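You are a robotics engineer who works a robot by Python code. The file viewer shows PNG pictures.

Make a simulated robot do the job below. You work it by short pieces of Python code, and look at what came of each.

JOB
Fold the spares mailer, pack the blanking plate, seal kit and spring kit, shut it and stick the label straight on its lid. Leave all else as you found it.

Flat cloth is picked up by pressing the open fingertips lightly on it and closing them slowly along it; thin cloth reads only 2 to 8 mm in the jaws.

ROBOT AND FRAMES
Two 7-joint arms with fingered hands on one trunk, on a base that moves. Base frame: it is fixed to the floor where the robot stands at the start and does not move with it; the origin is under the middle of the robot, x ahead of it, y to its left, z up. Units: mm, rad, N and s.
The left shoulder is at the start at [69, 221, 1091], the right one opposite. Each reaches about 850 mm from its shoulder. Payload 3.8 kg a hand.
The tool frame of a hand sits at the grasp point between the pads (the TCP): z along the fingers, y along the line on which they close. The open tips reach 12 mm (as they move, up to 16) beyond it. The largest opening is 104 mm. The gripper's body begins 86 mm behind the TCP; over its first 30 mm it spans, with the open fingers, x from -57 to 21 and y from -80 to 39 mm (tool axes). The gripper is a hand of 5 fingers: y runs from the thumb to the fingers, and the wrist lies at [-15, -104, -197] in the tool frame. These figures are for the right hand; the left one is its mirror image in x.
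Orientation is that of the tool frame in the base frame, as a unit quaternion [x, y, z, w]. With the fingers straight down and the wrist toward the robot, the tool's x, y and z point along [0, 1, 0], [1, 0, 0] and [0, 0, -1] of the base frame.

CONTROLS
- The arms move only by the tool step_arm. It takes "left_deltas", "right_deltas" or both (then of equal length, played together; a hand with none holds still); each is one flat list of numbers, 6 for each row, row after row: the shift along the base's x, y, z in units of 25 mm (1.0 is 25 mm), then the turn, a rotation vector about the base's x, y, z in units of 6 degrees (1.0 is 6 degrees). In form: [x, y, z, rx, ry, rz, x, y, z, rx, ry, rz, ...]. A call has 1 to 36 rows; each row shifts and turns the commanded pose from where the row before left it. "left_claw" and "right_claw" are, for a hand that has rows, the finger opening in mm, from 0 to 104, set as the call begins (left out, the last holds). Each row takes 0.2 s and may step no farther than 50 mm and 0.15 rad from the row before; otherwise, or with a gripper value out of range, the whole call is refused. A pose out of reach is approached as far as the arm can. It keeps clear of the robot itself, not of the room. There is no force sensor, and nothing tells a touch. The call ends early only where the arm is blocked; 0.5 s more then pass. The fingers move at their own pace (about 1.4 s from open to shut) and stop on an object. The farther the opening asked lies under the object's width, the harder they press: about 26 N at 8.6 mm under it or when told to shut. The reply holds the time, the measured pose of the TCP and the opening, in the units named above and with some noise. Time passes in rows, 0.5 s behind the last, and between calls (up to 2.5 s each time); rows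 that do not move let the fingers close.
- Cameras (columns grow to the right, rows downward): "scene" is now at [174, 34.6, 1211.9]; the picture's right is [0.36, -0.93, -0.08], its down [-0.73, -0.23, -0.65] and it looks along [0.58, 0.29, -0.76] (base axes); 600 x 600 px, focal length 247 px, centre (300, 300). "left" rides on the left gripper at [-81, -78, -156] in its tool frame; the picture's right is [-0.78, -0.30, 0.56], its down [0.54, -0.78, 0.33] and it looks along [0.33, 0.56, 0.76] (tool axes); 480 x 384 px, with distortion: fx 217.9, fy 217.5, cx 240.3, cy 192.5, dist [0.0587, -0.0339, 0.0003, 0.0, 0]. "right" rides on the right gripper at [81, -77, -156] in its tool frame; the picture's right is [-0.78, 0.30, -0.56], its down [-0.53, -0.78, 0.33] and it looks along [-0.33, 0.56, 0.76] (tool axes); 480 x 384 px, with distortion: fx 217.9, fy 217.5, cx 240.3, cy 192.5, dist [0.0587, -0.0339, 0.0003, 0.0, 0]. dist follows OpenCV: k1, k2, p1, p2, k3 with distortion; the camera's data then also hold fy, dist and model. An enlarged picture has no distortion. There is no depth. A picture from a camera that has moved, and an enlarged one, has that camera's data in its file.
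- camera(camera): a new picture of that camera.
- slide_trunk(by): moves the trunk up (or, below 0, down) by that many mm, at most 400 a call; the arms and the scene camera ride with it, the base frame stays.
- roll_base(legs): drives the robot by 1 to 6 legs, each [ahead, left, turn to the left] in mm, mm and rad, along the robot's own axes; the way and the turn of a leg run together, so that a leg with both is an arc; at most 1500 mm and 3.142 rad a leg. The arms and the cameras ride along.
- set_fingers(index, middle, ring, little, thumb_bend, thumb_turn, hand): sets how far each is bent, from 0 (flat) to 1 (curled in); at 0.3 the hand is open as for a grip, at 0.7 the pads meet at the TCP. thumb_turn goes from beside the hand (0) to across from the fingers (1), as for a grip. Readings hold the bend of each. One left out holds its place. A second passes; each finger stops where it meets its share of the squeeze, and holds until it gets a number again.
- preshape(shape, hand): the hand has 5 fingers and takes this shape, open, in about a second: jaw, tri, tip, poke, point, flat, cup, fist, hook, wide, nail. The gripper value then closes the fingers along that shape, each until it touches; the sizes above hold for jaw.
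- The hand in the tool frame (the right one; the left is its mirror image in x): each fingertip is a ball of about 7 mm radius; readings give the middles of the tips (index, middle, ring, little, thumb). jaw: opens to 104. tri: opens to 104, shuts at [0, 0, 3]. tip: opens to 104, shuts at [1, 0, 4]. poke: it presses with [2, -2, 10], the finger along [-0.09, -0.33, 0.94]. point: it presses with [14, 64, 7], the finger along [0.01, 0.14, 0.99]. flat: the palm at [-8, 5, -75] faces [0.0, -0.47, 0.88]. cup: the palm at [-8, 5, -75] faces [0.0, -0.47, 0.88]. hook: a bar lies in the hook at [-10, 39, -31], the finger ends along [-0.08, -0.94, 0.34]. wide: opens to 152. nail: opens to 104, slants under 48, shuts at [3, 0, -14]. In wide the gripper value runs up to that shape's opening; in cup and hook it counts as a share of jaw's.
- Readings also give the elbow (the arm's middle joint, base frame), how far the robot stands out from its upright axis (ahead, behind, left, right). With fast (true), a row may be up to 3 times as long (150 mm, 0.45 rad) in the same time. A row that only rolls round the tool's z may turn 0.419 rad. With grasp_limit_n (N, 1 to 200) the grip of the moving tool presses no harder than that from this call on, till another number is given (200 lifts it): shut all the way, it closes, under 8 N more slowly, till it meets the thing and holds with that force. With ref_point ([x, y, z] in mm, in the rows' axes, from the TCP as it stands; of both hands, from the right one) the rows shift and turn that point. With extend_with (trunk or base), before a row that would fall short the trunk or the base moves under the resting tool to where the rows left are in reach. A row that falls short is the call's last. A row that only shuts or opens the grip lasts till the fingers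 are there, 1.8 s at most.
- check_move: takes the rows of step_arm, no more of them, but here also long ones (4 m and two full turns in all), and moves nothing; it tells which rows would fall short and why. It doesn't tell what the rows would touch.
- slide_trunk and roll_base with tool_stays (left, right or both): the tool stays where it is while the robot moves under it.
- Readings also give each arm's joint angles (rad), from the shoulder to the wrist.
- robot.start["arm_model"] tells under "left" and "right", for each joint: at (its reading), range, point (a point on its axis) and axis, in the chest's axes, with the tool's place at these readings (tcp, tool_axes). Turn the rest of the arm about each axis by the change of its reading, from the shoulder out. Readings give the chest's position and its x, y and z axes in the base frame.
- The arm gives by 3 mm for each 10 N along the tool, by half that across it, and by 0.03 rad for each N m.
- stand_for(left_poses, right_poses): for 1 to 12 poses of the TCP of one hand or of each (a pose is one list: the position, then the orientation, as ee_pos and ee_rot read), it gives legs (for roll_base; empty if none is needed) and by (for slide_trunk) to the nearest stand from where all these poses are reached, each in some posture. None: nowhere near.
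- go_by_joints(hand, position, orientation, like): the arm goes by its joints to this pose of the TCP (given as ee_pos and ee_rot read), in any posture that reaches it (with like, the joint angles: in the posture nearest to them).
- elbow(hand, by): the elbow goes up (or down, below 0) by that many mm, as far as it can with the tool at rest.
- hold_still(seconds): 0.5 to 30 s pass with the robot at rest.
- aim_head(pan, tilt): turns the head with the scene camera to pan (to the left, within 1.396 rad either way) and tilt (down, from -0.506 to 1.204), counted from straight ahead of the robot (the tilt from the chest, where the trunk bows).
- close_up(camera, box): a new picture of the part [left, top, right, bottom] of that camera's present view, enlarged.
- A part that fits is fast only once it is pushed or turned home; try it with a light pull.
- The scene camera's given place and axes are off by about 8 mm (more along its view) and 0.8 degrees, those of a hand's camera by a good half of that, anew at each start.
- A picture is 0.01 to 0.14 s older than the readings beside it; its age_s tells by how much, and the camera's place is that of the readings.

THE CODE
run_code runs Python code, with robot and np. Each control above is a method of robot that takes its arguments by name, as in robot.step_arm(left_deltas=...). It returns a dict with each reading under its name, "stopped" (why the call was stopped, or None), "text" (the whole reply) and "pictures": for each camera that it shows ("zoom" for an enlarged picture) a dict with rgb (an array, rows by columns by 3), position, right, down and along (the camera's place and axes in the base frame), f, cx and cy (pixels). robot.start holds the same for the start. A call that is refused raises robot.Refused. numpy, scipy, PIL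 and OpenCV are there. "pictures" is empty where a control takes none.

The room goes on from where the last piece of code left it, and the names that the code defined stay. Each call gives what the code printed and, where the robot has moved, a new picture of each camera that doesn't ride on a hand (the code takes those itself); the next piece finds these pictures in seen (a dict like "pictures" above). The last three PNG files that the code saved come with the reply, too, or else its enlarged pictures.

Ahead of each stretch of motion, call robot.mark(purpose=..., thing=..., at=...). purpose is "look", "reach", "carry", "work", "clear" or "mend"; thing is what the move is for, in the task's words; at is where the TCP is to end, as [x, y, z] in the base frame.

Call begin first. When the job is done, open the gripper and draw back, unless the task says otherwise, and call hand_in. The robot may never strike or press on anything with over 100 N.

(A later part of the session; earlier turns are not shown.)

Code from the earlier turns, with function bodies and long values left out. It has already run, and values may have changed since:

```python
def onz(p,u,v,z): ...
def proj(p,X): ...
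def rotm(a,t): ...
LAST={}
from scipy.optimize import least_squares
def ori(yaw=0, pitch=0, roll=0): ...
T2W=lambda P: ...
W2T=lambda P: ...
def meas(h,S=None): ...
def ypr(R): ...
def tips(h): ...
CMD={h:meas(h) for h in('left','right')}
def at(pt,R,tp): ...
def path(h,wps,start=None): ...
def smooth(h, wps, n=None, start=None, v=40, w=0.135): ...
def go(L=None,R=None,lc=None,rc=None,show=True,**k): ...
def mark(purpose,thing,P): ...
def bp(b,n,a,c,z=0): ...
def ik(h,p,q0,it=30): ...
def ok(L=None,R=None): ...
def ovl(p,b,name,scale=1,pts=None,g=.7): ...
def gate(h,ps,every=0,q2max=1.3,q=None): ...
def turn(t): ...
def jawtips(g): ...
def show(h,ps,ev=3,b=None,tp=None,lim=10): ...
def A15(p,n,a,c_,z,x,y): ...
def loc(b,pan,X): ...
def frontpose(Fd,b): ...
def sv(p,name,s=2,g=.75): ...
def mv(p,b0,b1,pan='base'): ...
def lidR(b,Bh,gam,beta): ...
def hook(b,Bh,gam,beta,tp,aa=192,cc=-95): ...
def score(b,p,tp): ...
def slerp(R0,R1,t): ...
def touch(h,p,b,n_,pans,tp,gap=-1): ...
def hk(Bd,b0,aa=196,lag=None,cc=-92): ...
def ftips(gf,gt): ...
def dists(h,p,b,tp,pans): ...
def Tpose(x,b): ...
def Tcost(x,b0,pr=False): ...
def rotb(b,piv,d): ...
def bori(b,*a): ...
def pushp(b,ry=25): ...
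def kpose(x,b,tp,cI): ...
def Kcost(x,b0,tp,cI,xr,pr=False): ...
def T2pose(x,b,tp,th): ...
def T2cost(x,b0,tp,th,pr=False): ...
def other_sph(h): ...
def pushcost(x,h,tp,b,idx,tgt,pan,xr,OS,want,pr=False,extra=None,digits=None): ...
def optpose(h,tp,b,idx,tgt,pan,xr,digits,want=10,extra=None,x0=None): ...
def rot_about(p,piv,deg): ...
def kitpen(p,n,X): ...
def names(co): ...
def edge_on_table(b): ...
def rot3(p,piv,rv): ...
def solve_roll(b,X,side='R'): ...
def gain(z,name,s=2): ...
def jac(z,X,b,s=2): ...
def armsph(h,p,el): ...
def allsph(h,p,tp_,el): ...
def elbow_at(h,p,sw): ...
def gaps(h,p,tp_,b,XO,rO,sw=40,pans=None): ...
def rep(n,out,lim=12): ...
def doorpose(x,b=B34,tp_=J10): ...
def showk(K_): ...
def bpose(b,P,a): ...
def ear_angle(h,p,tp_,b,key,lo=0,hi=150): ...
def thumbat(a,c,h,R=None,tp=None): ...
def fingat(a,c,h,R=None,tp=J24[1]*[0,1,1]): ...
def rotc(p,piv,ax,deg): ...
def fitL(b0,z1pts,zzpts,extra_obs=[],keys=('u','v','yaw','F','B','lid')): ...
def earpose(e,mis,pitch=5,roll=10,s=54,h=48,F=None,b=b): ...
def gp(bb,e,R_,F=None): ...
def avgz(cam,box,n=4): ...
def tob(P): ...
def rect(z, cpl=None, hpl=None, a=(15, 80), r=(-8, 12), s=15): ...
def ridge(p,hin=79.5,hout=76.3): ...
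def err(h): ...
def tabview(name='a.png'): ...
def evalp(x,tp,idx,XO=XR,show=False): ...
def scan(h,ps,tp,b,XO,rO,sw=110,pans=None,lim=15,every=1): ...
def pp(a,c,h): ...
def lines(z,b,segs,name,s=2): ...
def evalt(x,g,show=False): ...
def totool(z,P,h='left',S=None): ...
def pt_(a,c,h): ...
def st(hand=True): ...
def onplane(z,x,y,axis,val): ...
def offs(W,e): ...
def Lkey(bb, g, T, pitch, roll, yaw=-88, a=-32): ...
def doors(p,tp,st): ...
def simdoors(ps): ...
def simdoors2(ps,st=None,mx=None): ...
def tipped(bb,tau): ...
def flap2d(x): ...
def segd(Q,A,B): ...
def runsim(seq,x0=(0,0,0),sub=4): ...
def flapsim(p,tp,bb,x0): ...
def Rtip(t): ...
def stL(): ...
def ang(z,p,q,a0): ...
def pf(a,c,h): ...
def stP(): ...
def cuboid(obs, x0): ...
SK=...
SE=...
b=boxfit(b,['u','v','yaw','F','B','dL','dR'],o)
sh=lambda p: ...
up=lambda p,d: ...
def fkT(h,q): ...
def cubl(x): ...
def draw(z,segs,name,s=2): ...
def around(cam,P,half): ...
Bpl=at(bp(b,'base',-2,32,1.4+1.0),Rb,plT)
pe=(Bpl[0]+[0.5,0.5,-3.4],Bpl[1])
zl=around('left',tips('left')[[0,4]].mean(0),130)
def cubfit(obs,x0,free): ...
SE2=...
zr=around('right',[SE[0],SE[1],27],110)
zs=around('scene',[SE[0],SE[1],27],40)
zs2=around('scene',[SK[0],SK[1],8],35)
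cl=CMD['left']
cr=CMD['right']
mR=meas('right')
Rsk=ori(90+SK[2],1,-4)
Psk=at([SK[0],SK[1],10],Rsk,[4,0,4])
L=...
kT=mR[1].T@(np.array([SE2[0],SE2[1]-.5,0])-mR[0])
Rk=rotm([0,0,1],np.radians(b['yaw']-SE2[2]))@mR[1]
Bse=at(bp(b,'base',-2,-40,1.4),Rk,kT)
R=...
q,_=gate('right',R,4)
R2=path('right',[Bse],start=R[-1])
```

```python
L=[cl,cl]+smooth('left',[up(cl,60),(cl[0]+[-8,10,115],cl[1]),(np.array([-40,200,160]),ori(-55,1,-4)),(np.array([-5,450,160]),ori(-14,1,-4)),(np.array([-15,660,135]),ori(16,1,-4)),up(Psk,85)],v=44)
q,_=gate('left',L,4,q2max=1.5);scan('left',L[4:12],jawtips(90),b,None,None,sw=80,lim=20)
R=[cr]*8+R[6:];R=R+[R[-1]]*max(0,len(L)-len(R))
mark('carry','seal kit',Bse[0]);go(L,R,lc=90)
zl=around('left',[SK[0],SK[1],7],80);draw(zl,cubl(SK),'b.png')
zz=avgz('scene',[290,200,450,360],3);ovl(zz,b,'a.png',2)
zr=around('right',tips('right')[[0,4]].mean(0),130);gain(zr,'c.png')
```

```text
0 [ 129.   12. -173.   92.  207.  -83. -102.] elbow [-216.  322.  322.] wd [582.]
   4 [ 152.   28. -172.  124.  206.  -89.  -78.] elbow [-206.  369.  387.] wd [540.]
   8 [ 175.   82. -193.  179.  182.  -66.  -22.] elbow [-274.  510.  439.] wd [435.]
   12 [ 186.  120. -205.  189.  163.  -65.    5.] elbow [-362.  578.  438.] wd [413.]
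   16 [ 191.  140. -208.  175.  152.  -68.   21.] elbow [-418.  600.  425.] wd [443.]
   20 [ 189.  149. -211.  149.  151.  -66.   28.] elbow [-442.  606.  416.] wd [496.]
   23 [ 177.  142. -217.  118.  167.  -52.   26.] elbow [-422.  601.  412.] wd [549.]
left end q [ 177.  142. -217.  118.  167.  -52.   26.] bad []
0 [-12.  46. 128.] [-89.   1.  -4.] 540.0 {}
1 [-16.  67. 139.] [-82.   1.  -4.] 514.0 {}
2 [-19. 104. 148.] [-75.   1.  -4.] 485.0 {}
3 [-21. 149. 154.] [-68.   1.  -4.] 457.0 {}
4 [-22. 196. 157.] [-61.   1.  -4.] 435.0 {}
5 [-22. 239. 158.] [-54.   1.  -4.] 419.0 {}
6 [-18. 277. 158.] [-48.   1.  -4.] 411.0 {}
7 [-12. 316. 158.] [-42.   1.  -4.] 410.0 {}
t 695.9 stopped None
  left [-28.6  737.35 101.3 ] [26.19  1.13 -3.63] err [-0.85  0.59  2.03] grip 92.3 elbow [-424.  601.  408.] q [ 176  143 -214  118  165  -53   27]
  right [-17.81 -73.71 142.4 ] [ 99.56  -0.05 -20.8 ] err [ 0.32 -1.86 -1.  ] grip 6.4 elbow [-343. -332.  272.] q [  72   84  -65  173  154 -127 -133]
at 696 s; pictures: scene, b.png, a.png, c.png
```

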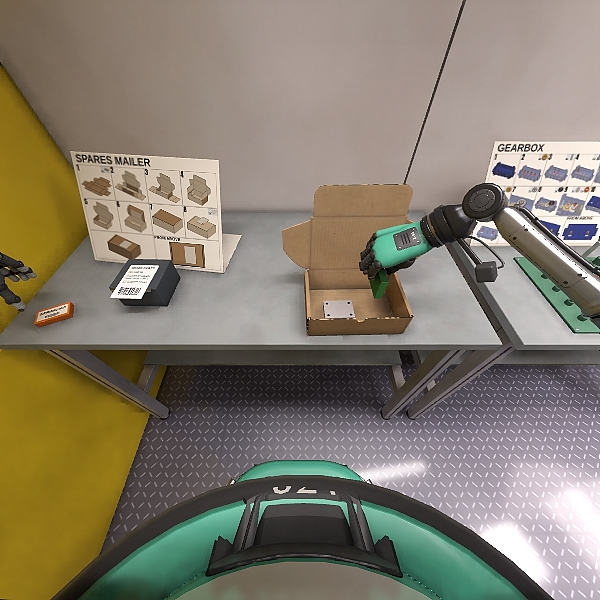

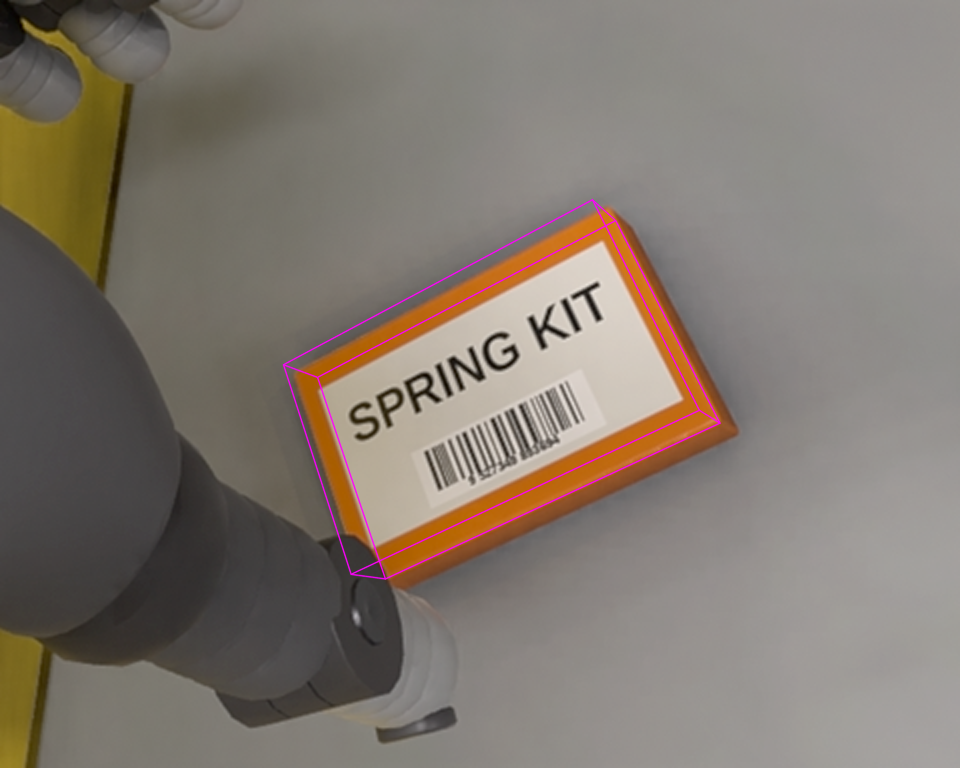

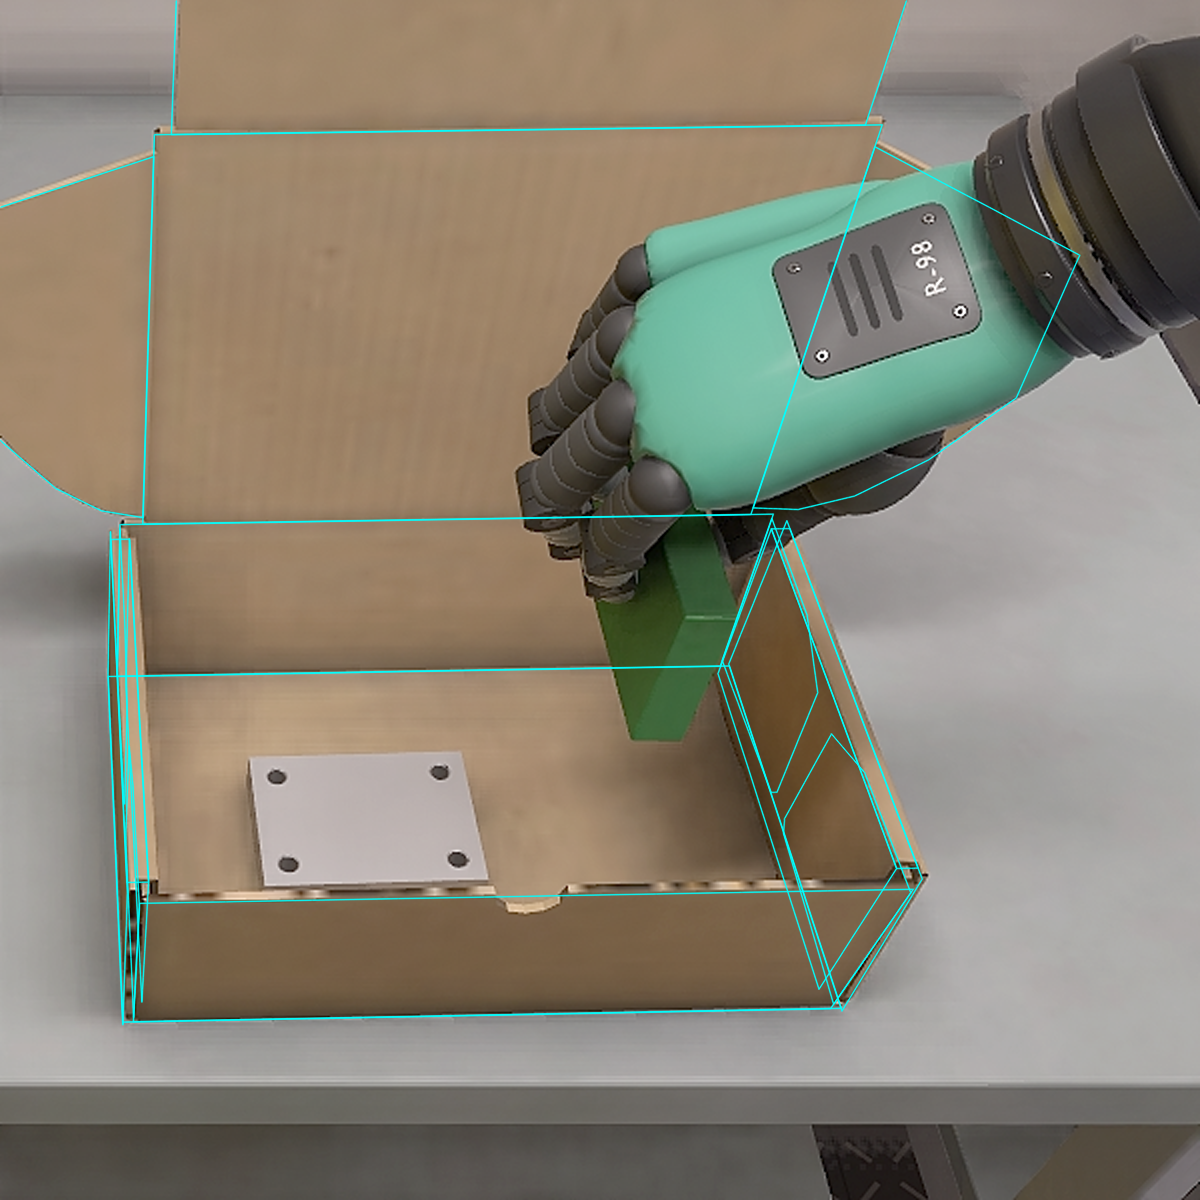

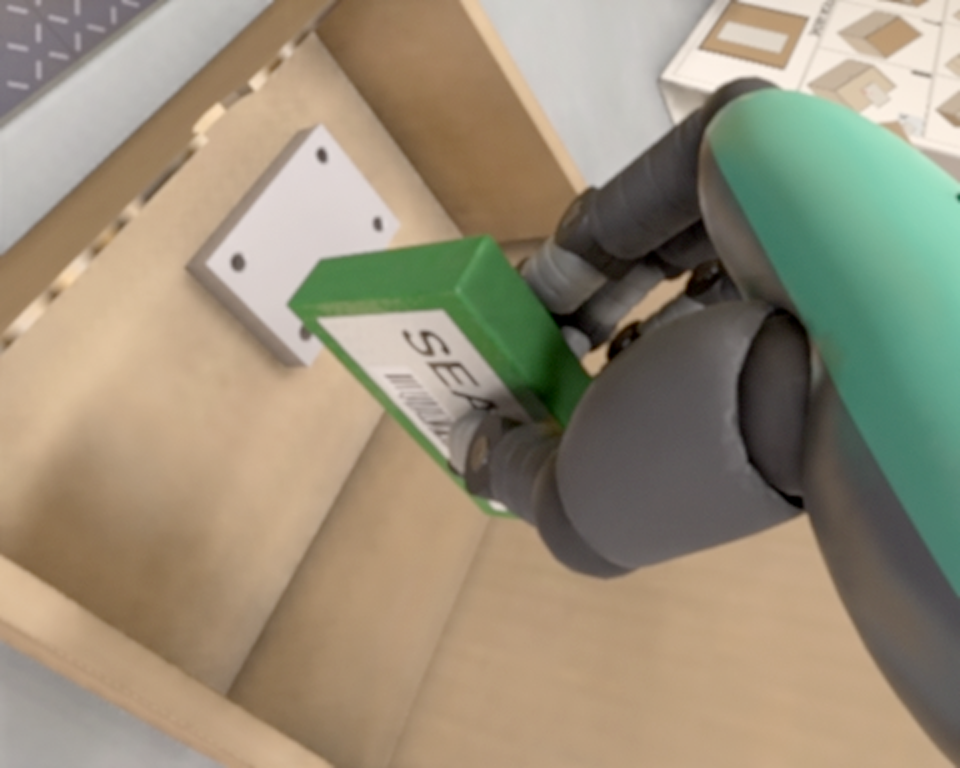

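```python
SK2=cubfit([(zl,1,1,1,612,205),(zl,1,-1,1,738,432),(zl,-1,1,1,296,373)],SK,[0,1,2])
Rsk=ori(90+SK2[2],1,-4);Psk=at([SK2[0],SK2[1],9.6],Rsk,[4,0,4]);Psk=(Psk[0]+[.9,-.3,-2.2],Rsk)
Bse=at(bp(b,'base',-2,-34,1.4),Rk,kT);pe=(Bse[0]+[-.3,1.2,0.2],rotm([0,1,0],np.radians(.3))@Rk)
L=path('left',[(*up(Psk,30),3),(*up(Psk,4),2)]);R=path('right',[(*up(pe,30),3),(*up(pe,6),1),(*pe,1)])
mark('carry','seal kit',Bse[0]);go(L,R,lc=68);print(tips('left').round(1));print(tob(tips('right')).round(1))
zl=around('left',[SK[0],SK[1],7],110);draw(zl,cubl(SK2),'b.png')
zr=around('right',tips('right')[[0,4]].mean(0),130);gain(zr,'c.png')
```

```text
[-31.7 735.2 -64.2  74.6  44.3  15.4] res 4.8
t 697.4 stopped None
  left [-28.9  732.17  16.2 ] [26.03  1.03 -3.67] err [0.31 0.63 0.53] grip 65.8 elbow [-389.  588.  388.] q [ 148  129 -213  104  187  -31   18]
  right [-19.54 -65.18  37.7 ] [ 99.65  -0.03 -20.2 ] err [-0.96 -0.53 -0.9 ] grip 6.4 elbow [-356. -315.  240.] q [  60   76  -71  158  147 -112 -148]
[[ 10.8 745.1  13.6]
 [  2.8 760.   12.4]
 [ -3.3 775.6  15.5]
 [-10.1 788.4  26.3]
 [-65.9 713.5  13. ]]
[[-11.1 -20.6  31.8]
 [  2.6 -19.5  35.9]
 [ 16.9 -21.3  45.5]
 [ 27.  -20.5  62.4]
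 [ -4.4 -44.2  33.2]]
at 697 s; pictures: scene, b.png, c.png
```

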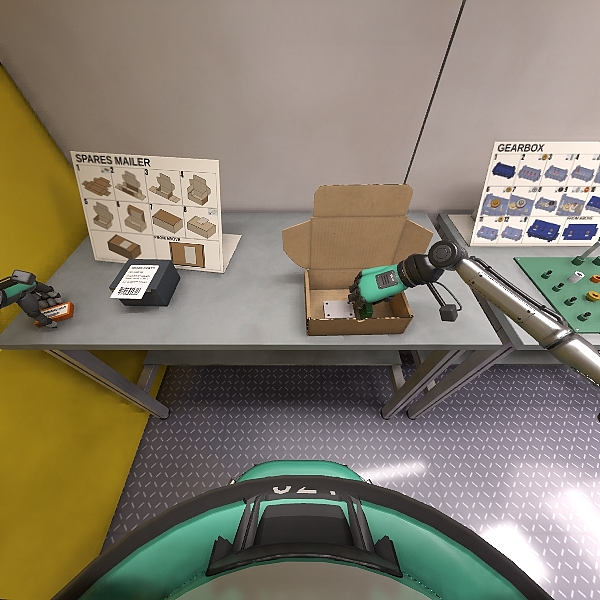

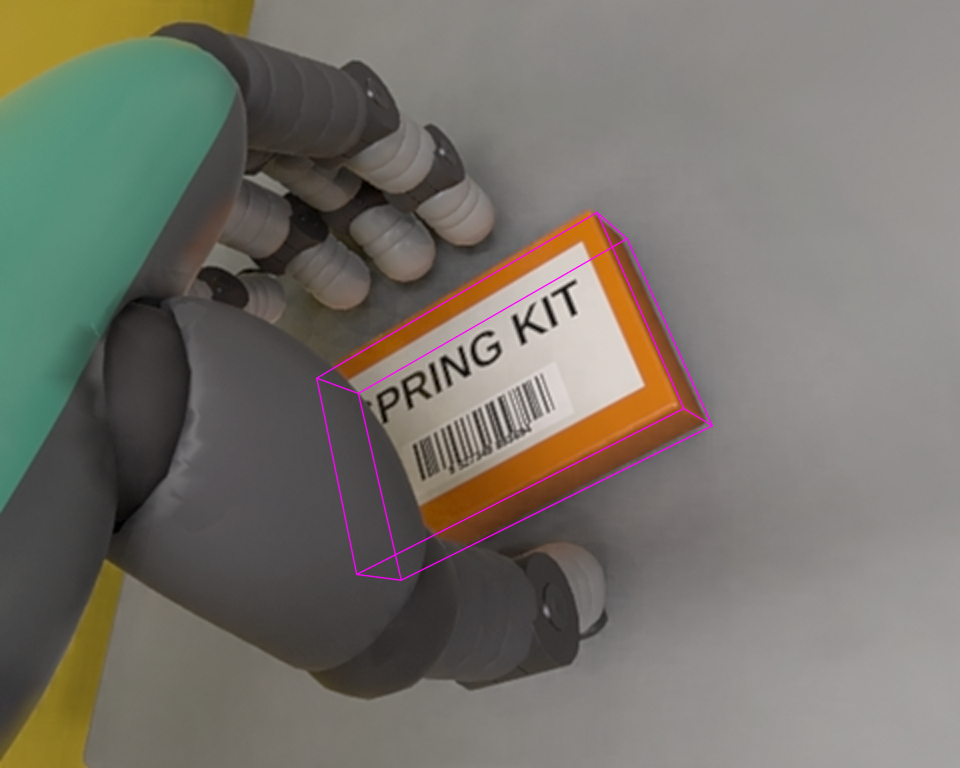

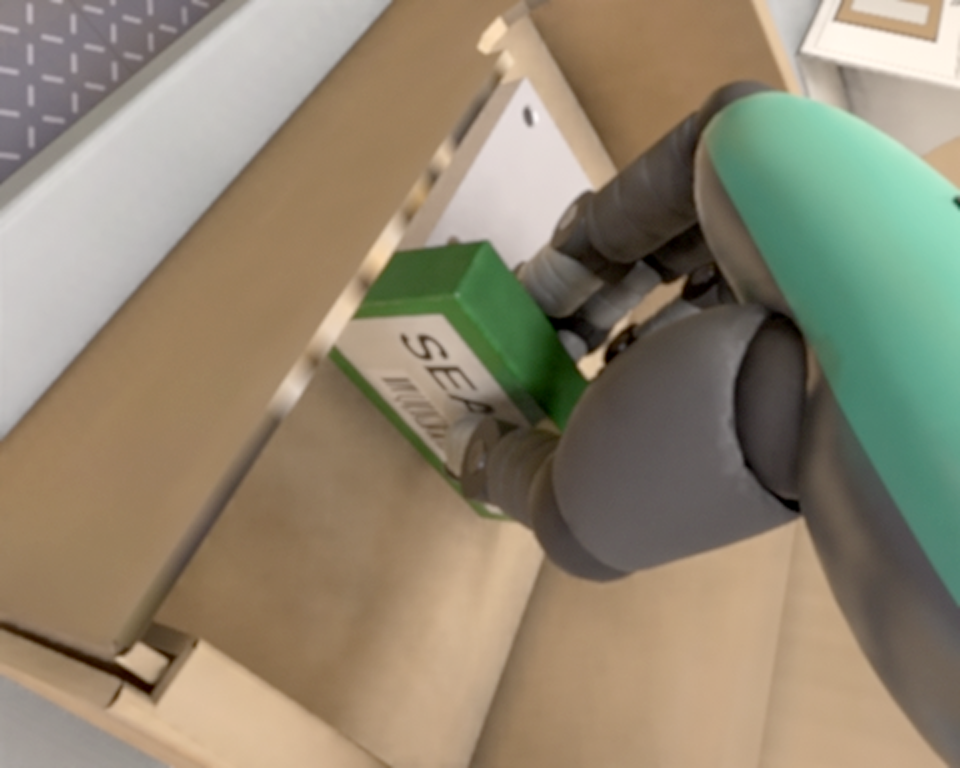

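```python
cl=CMD['left'];cr=CMD['right'];pl=(cl[0]+[-.7,-.4,-3.3],cl[1])
mark('reach','spring kit',pl[0]);go([pl]*5,[cr]*5,lc=0,rc=42);print(tips('left').round(1));print(tob(tips('right')).round(1))
zl=around('left',[SK[0],SK[1],7],110);draw(zl,cubl(SK2),'b.png')
zr=around('right',tips('right')[[0,4]].mean(0),130);gain(zr,'c.png')
```

```text
t 698.9 stopped None
  left [-30.75 729.84  14.9 ] [26.03  1.03 -3.67] err [-0.84 -1.3   2.53] grip 41.1 elbow [-388.  589.  388.] q [ 147  129 -213  104  187  -30   18]
  right [-19.6  -65.37  38.  ] [ 99.65  -0.03 -20.2 ] err [-1.03 -0.72 -0.6 ] grip 40.8 elbow [-356. -315.  240.] q [  60   76  -71  158  147 -112 -148]
[[ -3.7 736.6  11.7]
 [-11.5 751.5  11.9]
 [-19.2 766.3  12.3]
 [-12.1 786.3  25.1]
 [-55.2 716.3  11. ]]
[[-16.8  -3.7  30.9]
 [ -1.1  -0.4  36.6]
 [ 14.3   1.6  46.2]
 [ 23.1   5.7  61.9]
 [ -2.7 -59.3  33.2]]
at 699 s; pictures: scene, b.png, c.png
```

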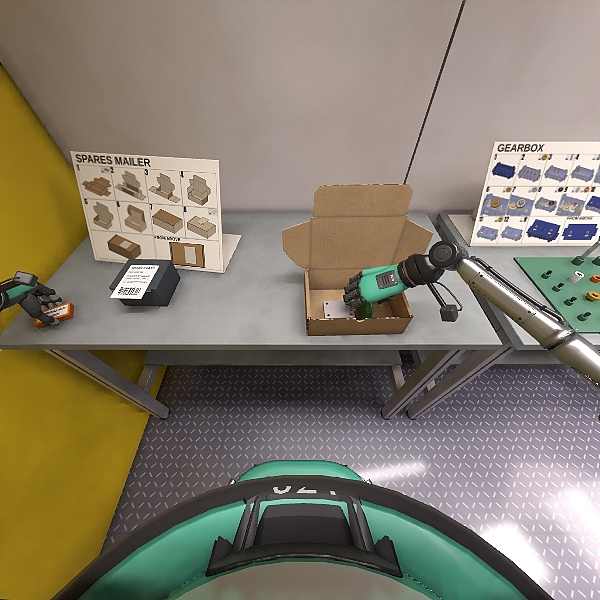

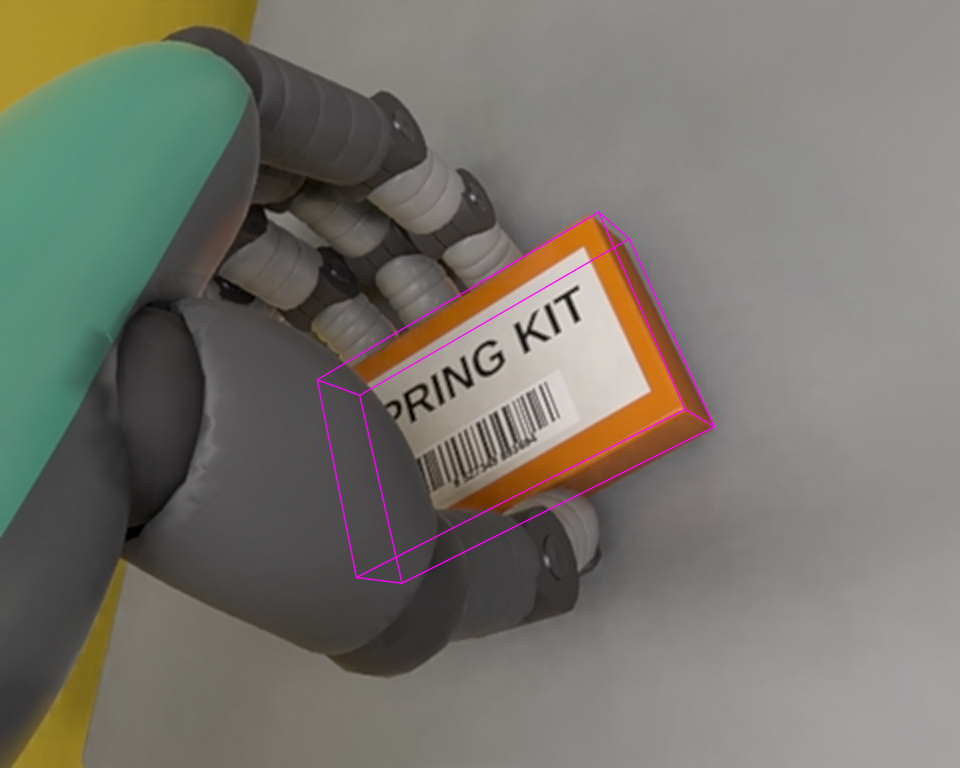

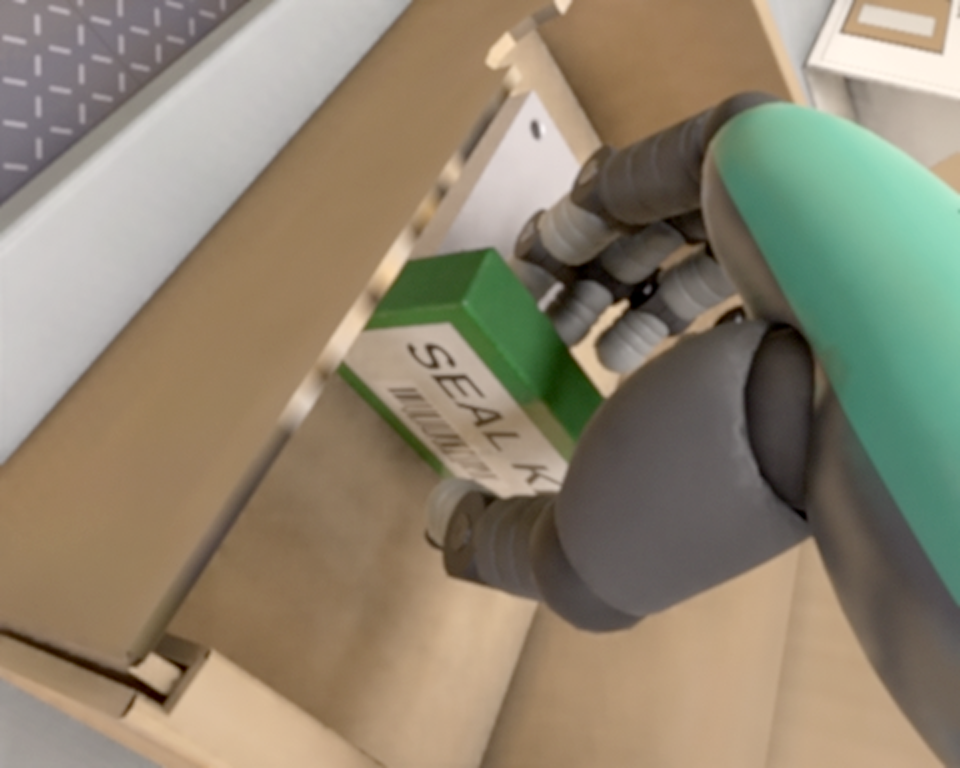

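```python
pc=np.array([tob(W2T(onz(zz,x/2,y/2,T2W([0,0,16.5])[2])))[0] for x,y in[(251,757),(462,751),(488,880),(266,885)]]);print(pc.round(1),pc.mean(0))
cl=CMD['left'];cr=CMD['right'];mL=meas('left')
skT=mL[1].T@(np.array([SK2[0]-.3,SK2[1]-1,0])-mL[0])
Rs=rotm([0,0,1],np.radians(b['yaw']-90-(90+SK2[2])))@mL[1];Bsk=at(bp(b,'base',pc[:,0].mean(),pc[:,1].mean()+5,15.1),Rs,skT);print(Bsk[0],ypr(Rs))
L=[up(cl,10)];L+=smooth('left',[(cl[0]+[3,-15,85],ori(22,1,-4)),(np.array([-10,630,140]),ori(12,1,-4)),(np.array([-5,450,160]),ori(-14,1,-4)),(np.array([-42,190,155]),ori(-57,1,-4)),up(Bsk,95)],v=42,start=L[-1])
q,_=gate('left',L,4,q2max=1.55);scan('left',L[-9:]+path('left',[Bsk],start=L[-1]),jawtips(58),b,None,None,sw=80,lim=20)
Rw=bpose(b,(25,-70,330),(5,12,0))
R=smooth('right',[up(cr,45),(cr[0]+[-8,-5,100],cr[1]),(np.array([-30,-110,240]),ori(55,8,-10)),Rw],v=32)
q,_=gate('right',R,3);scan('right',R,jawtips(42),b,None,None,sw=40,lim=25)
n_,XR,rR=allsph('right',Rw,jawtips(42),ik('right',Rw,q)[2]);scan('left',L[-4:],jawtips(42),b,XR,rR,sw=80,lim=100,pans=['base'])
print(len(L),len(R));ok(L,R)
```

```text
[[ 23.3  69.7  15. ]
 [ 24.3  -6.1  15. ]
 [-32.1  -6.3  15. ]
 [-32.5  69.1  15. ]] [-4.25 31.64 15.  ]
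[-21.97   2.69  31.5 ] [-88.42   1.03  -3.67]
   0 [ 149.  130. -212.  106.  187.  -32.   17.] elbow [-393.  591.  390.] wd [566.]
   4 [ 184.  148. -207.  146.  151.  -65.   29.] elbow [-439.  605.  415.] wd [503.]
   8 [ 187.  142. -204.  174.  151.  -69.   22.] elbow [-420.  601.  423.] wd [445.]
   12 [ 184.  120. -202.  188.  162.  -65.    5.] elbow [-363.  580.  434.] wd [414.]
   16 [ 174.   82. -193.  179.  182.  -65.  -23.] elbow [-274.  511.  435.] wd [434.]
   20 [ 152.   24. -173.  120.  207.  -88.  -79.] elbow [-204.  359.  387.] wd [545.]
left end q [ 152.   24. -173.  120.  207.  -88.  -79.] bad []
0 [ -2. 356. 157.] [-35.   1.  -4.] 414.0 {}
1 [-12. 316. 156.] [-42.   1.  -4.] 410.0 {}
2 [-19. 276. 155.] [-48.   1.  -4.] 411.0 {}
3 [-24. 237. 154.] [-55.   1.  -4.] 419.0 {}
4 [-25. 197. 152.] [-62.   1.  -4.] 434.0 {}
5 [-23. 157. 147.] [-68.   1.  -4.] 455.0 {}
6 [-20. 117. 141.] [-75.   1.  -4.] 480.0 {}
7 [-15.  77. 133.] [-82.   1.  -4.] 511.0 {}
8 [ -9.  37. 125.] [-88.   1.  -4.] 545.0 {}
9 [-9. 37. 93.] [-88.   1.  -4.] 552.0 {}
10 [-9. 37. 62.] [-88.   1.  -4.] 560.0 {}
11 [-9. 37. 30.] [-88.   1.  -4.] 570.0 {'base': ('middletip', 17.4)}
   0 [  63.   78.  -69.  162.  148. -117. -143.] elbow [-351. -317.  247.] wd [470.]
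   3 [  69.   87.  -61.  179.  153. -125. -121.] elbow [-353. -338.  273.] wd [435.]
   6 [  66.  100.  -51.  193.  148. -116.  -76.] elbow [-374. -363.  294.] wd [404.]
   9 [  68.  107.  -46.  204.  133. -114.  -25.] elbow [-382. -375.  311.] wd [376.]
   12 [  80.  102.  -48.  210.  107. -127.   25.] elbow [-361. -367.  315.] wd [361.]
   15 [  99.   85.  -57.  204.   82. -152.   64.] elbow [-313. -334.  319.] wd [377.]
right end q [  99.   85.  -57.  204.   82. -152.   64.] bad []
0 [ -7. -30.  68.] [100.   0. -20.] 470.0 {}
1 [ -8. -31.  99.] [100.   0. -20.] 459.0 {}
2 [-14. -34. 130.] [100.   0. -20.] 447.0 {}
3 [-16. -38. 152.] [ 95.   1. -19.] 435.0 {}
4 [-17. -45. 171.] [ 88.   3. -18.] 424.0 {}
5 [-18. -54. 187.] [ 80.   4. -16.] 413.0 {}
6 [-19. -63. 202.] [ 73.   6. -15.] 404.0 {}
7 [-19. -70. 217.] [ 66.   7. -13.] 395.0 {}
8 [-19. -74. 231.] [ 59.   8. -11.] 386.0 {}
9 [-19. -75. 246.] [51.  9. -9.] 376.0 {}
10 [-16. -75. 261.] [44. 10. -8.] 367.0 {}
11 [-11. -75. 275.] [36. 11. -7.] 363.0 {}
12 [ -4. -74. 290.] [29. 11. -5.] 361.0 {}
13 [  5. -74. 303.] [21. 12. -3.] 364.0 {}
14 [ 15. -72. 317.] [14. 12. -2.] 369.0 {}
15 [ 25. -70. 330.] [ 6. 12. -0.] 377.0 {}
0 [-23. 157. 147.] [-68.   1.  -4.] 455.0 {}
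1 [-20. 117. 141.] [-75.   1.  -4.] 480.0 {}
2 [-15.  77. 133.] [-82.   1.  -4.] 511.0 {}
3 [ -9.  37. 125.] [-88.   1.  -4.] 545.0 {}
21 16
check 21 rows: every row is in reach
left fingertips at the last pose, as now bent (base frame): [[647.0, -69.0, 974.0], [663.0, -63.0, 974.0], [678.0, -56.0, 975.0], [698.0, -66.0, 987.0], [632.0, -16.0, 974.0]]
right fingertips at the last pose, as now bent (base frame): [[734.0, -114.0, 1183.0], [741.0, -129.0, 1183.0], [749.0, -144.0, 1187.0], [754.0, -157.0, 1199.0], [686.0, -143.0, 1172.0]]
at 699 s; pictures: scene
```

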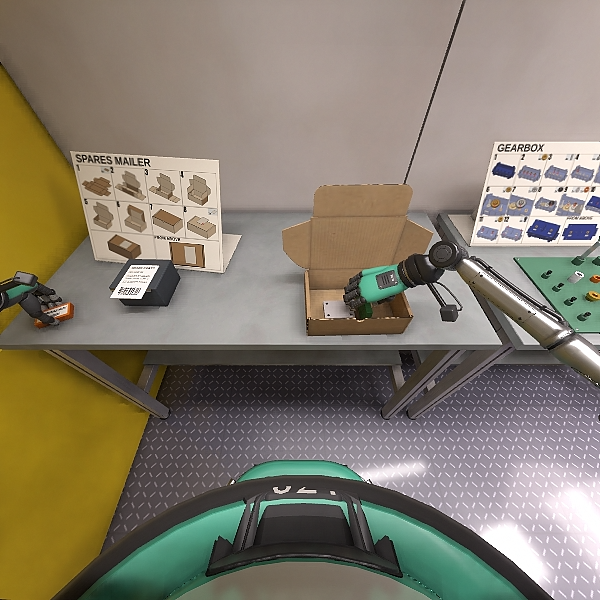

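```python
mark('carry','spring kit',Bsk[0]);go(L,R)
zz=avgz('scene',[290,200,450,360],3);ovl(zz,b,'a.png',2)
zl=around('left',tips('left')[[0,4]].mean(0),150);gain(zl,'b.png')
```

```text
t 704.3 stopped None
  left [-23.39   1.89 128.3 ] [-88.39   1.12  -3.46] err [-1.42 -0.8   1.8 ] grip 36.3 elbow [-199.  359.  385.] q [ 152   26 -172  122  205  -89  -77]
  right [  13.61 -105.09  330.1 ] [ 6.42 12.06 -0.38] err [-0.66 -1.16 -1.4 ] grip 41.3 elbow [-312. -337.  320.] q [ 100   87  -59  205   82 -152   65]
at 704 s; pictures: scene, a.png, b.png
```

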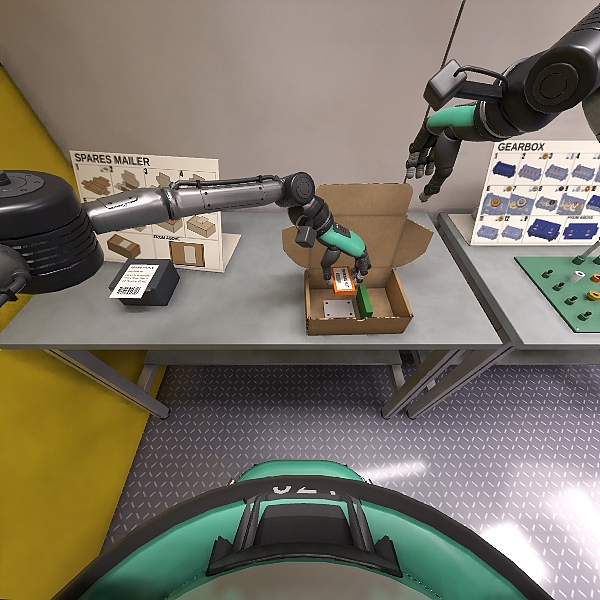

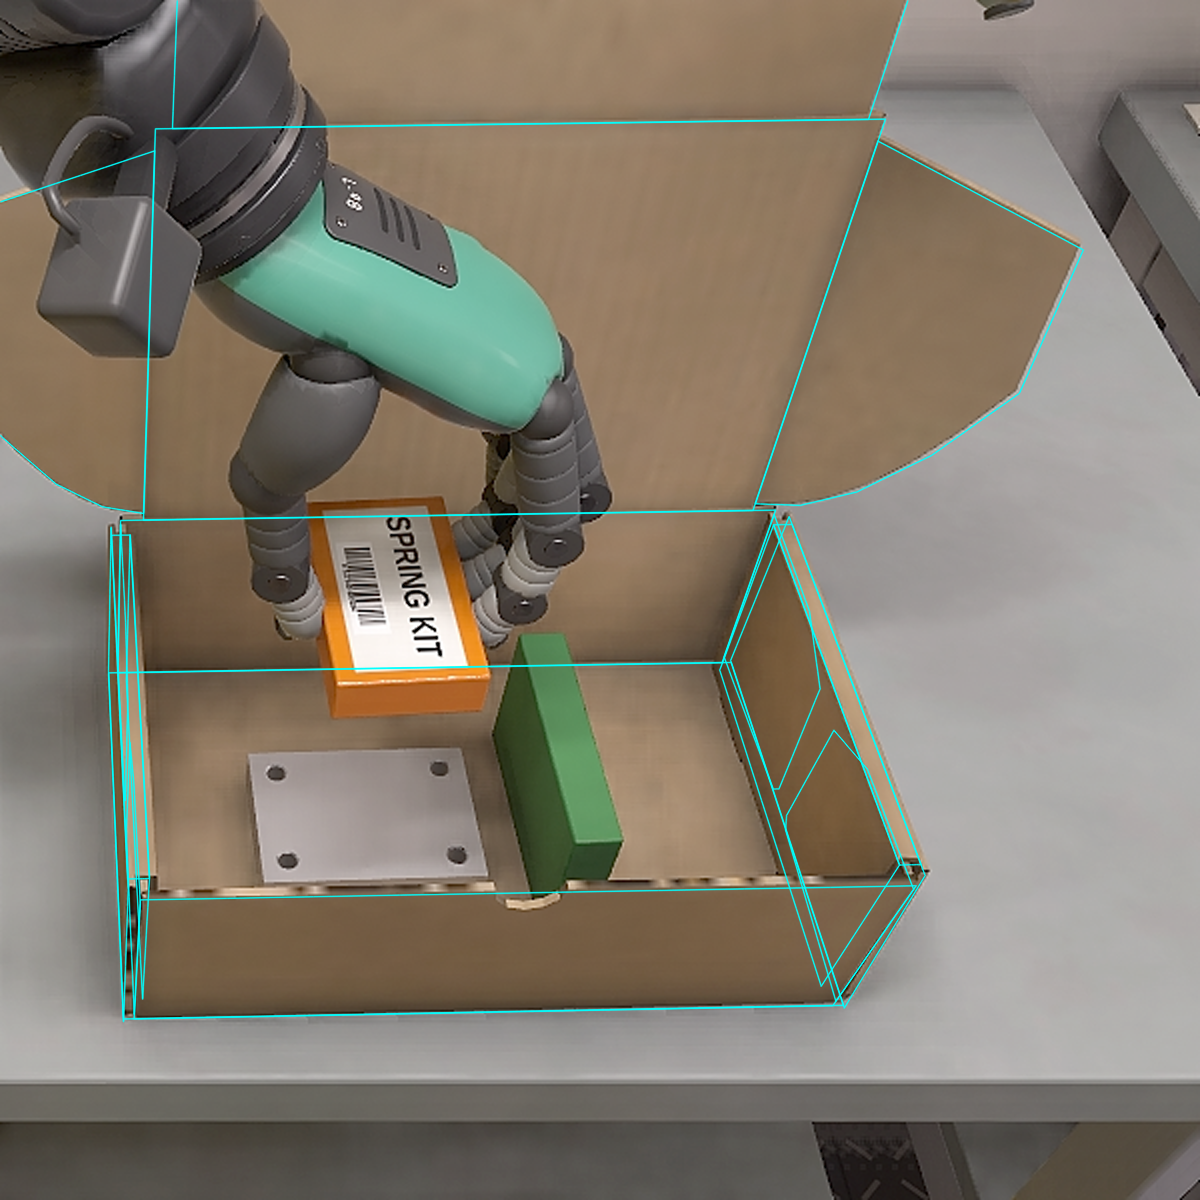

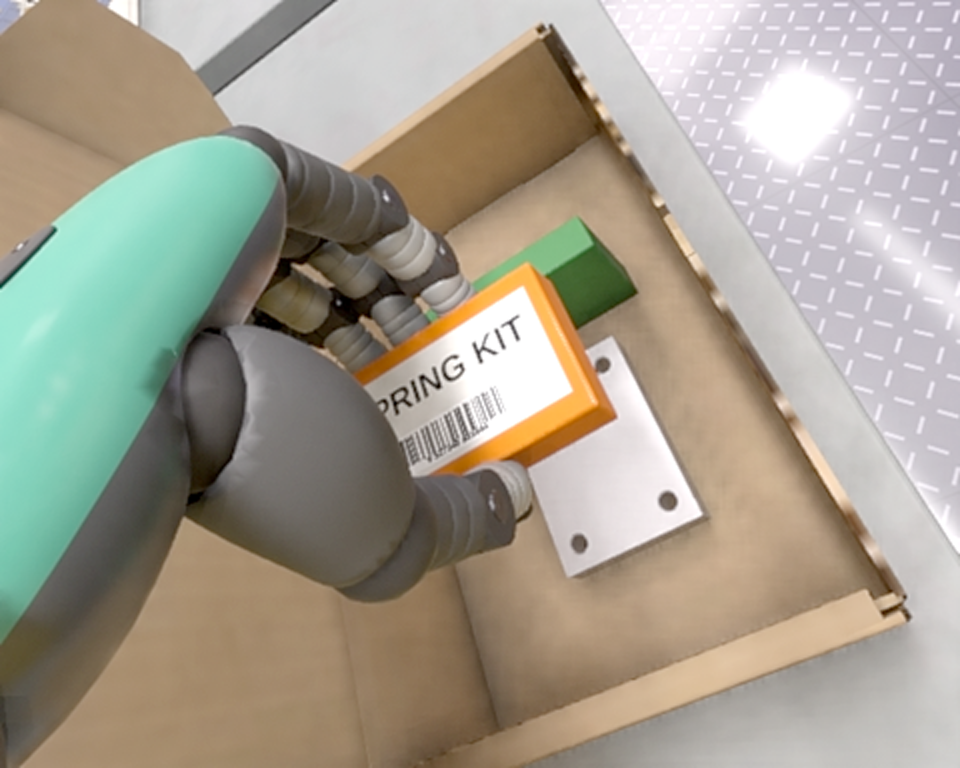

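```python
print(LAST['left_fingertips'])
pe=(Bsk[0]+[3,5,-2.0],Bsk[1])
L=path('left',[(*up(pe,25),2),(*up(pe,5),1),(*pe,1)])
mark('carry','spring kit',Bsk[0]);go(L);print(tob(tips('left')).round(1))
zl=around('left',tips('left')[[0,4]].mean(0),130);gain(zl,'b.png')
zz=avgz('scene',[310,270,390,350],3);gain(zz,'a.png')
```

```text
[[-6.1, 25.8, 3.6], [12.3, 26.5, 2.9], [27.6, 25.7, -0.1], [43.1, 39.0, -11.7], [0.0, -27.5, 2.9]]
t 705.5 stopped None
  left [-18.76   7.39  30.7 ] [-88.5    1.1   -3.57] err [ 0.21 -0.31  1.2 ] grip 35.6 elbow [-214.  340.  333.] q [ 133   18 -173  103  204  -82  -95]
  right [  13.73 -105.03  330.1 ] [ 6.42 12.06 -0.38] err [-0.53 -1.1  -1.4 ] grip 41.3 elbow [-312. -337.  320.] q [ 100   87  -59  205   82 -152   65]
[[-11.6  16.2  26.5]
 [  5.6  15.7  25.2]
 [ 22.2  16.4  28.1]
 [ 37.9   4.8  39.3]
 [ -4.9  70.9  25.5]]
at 706 s; pictures: scene, b.png, a.png
```

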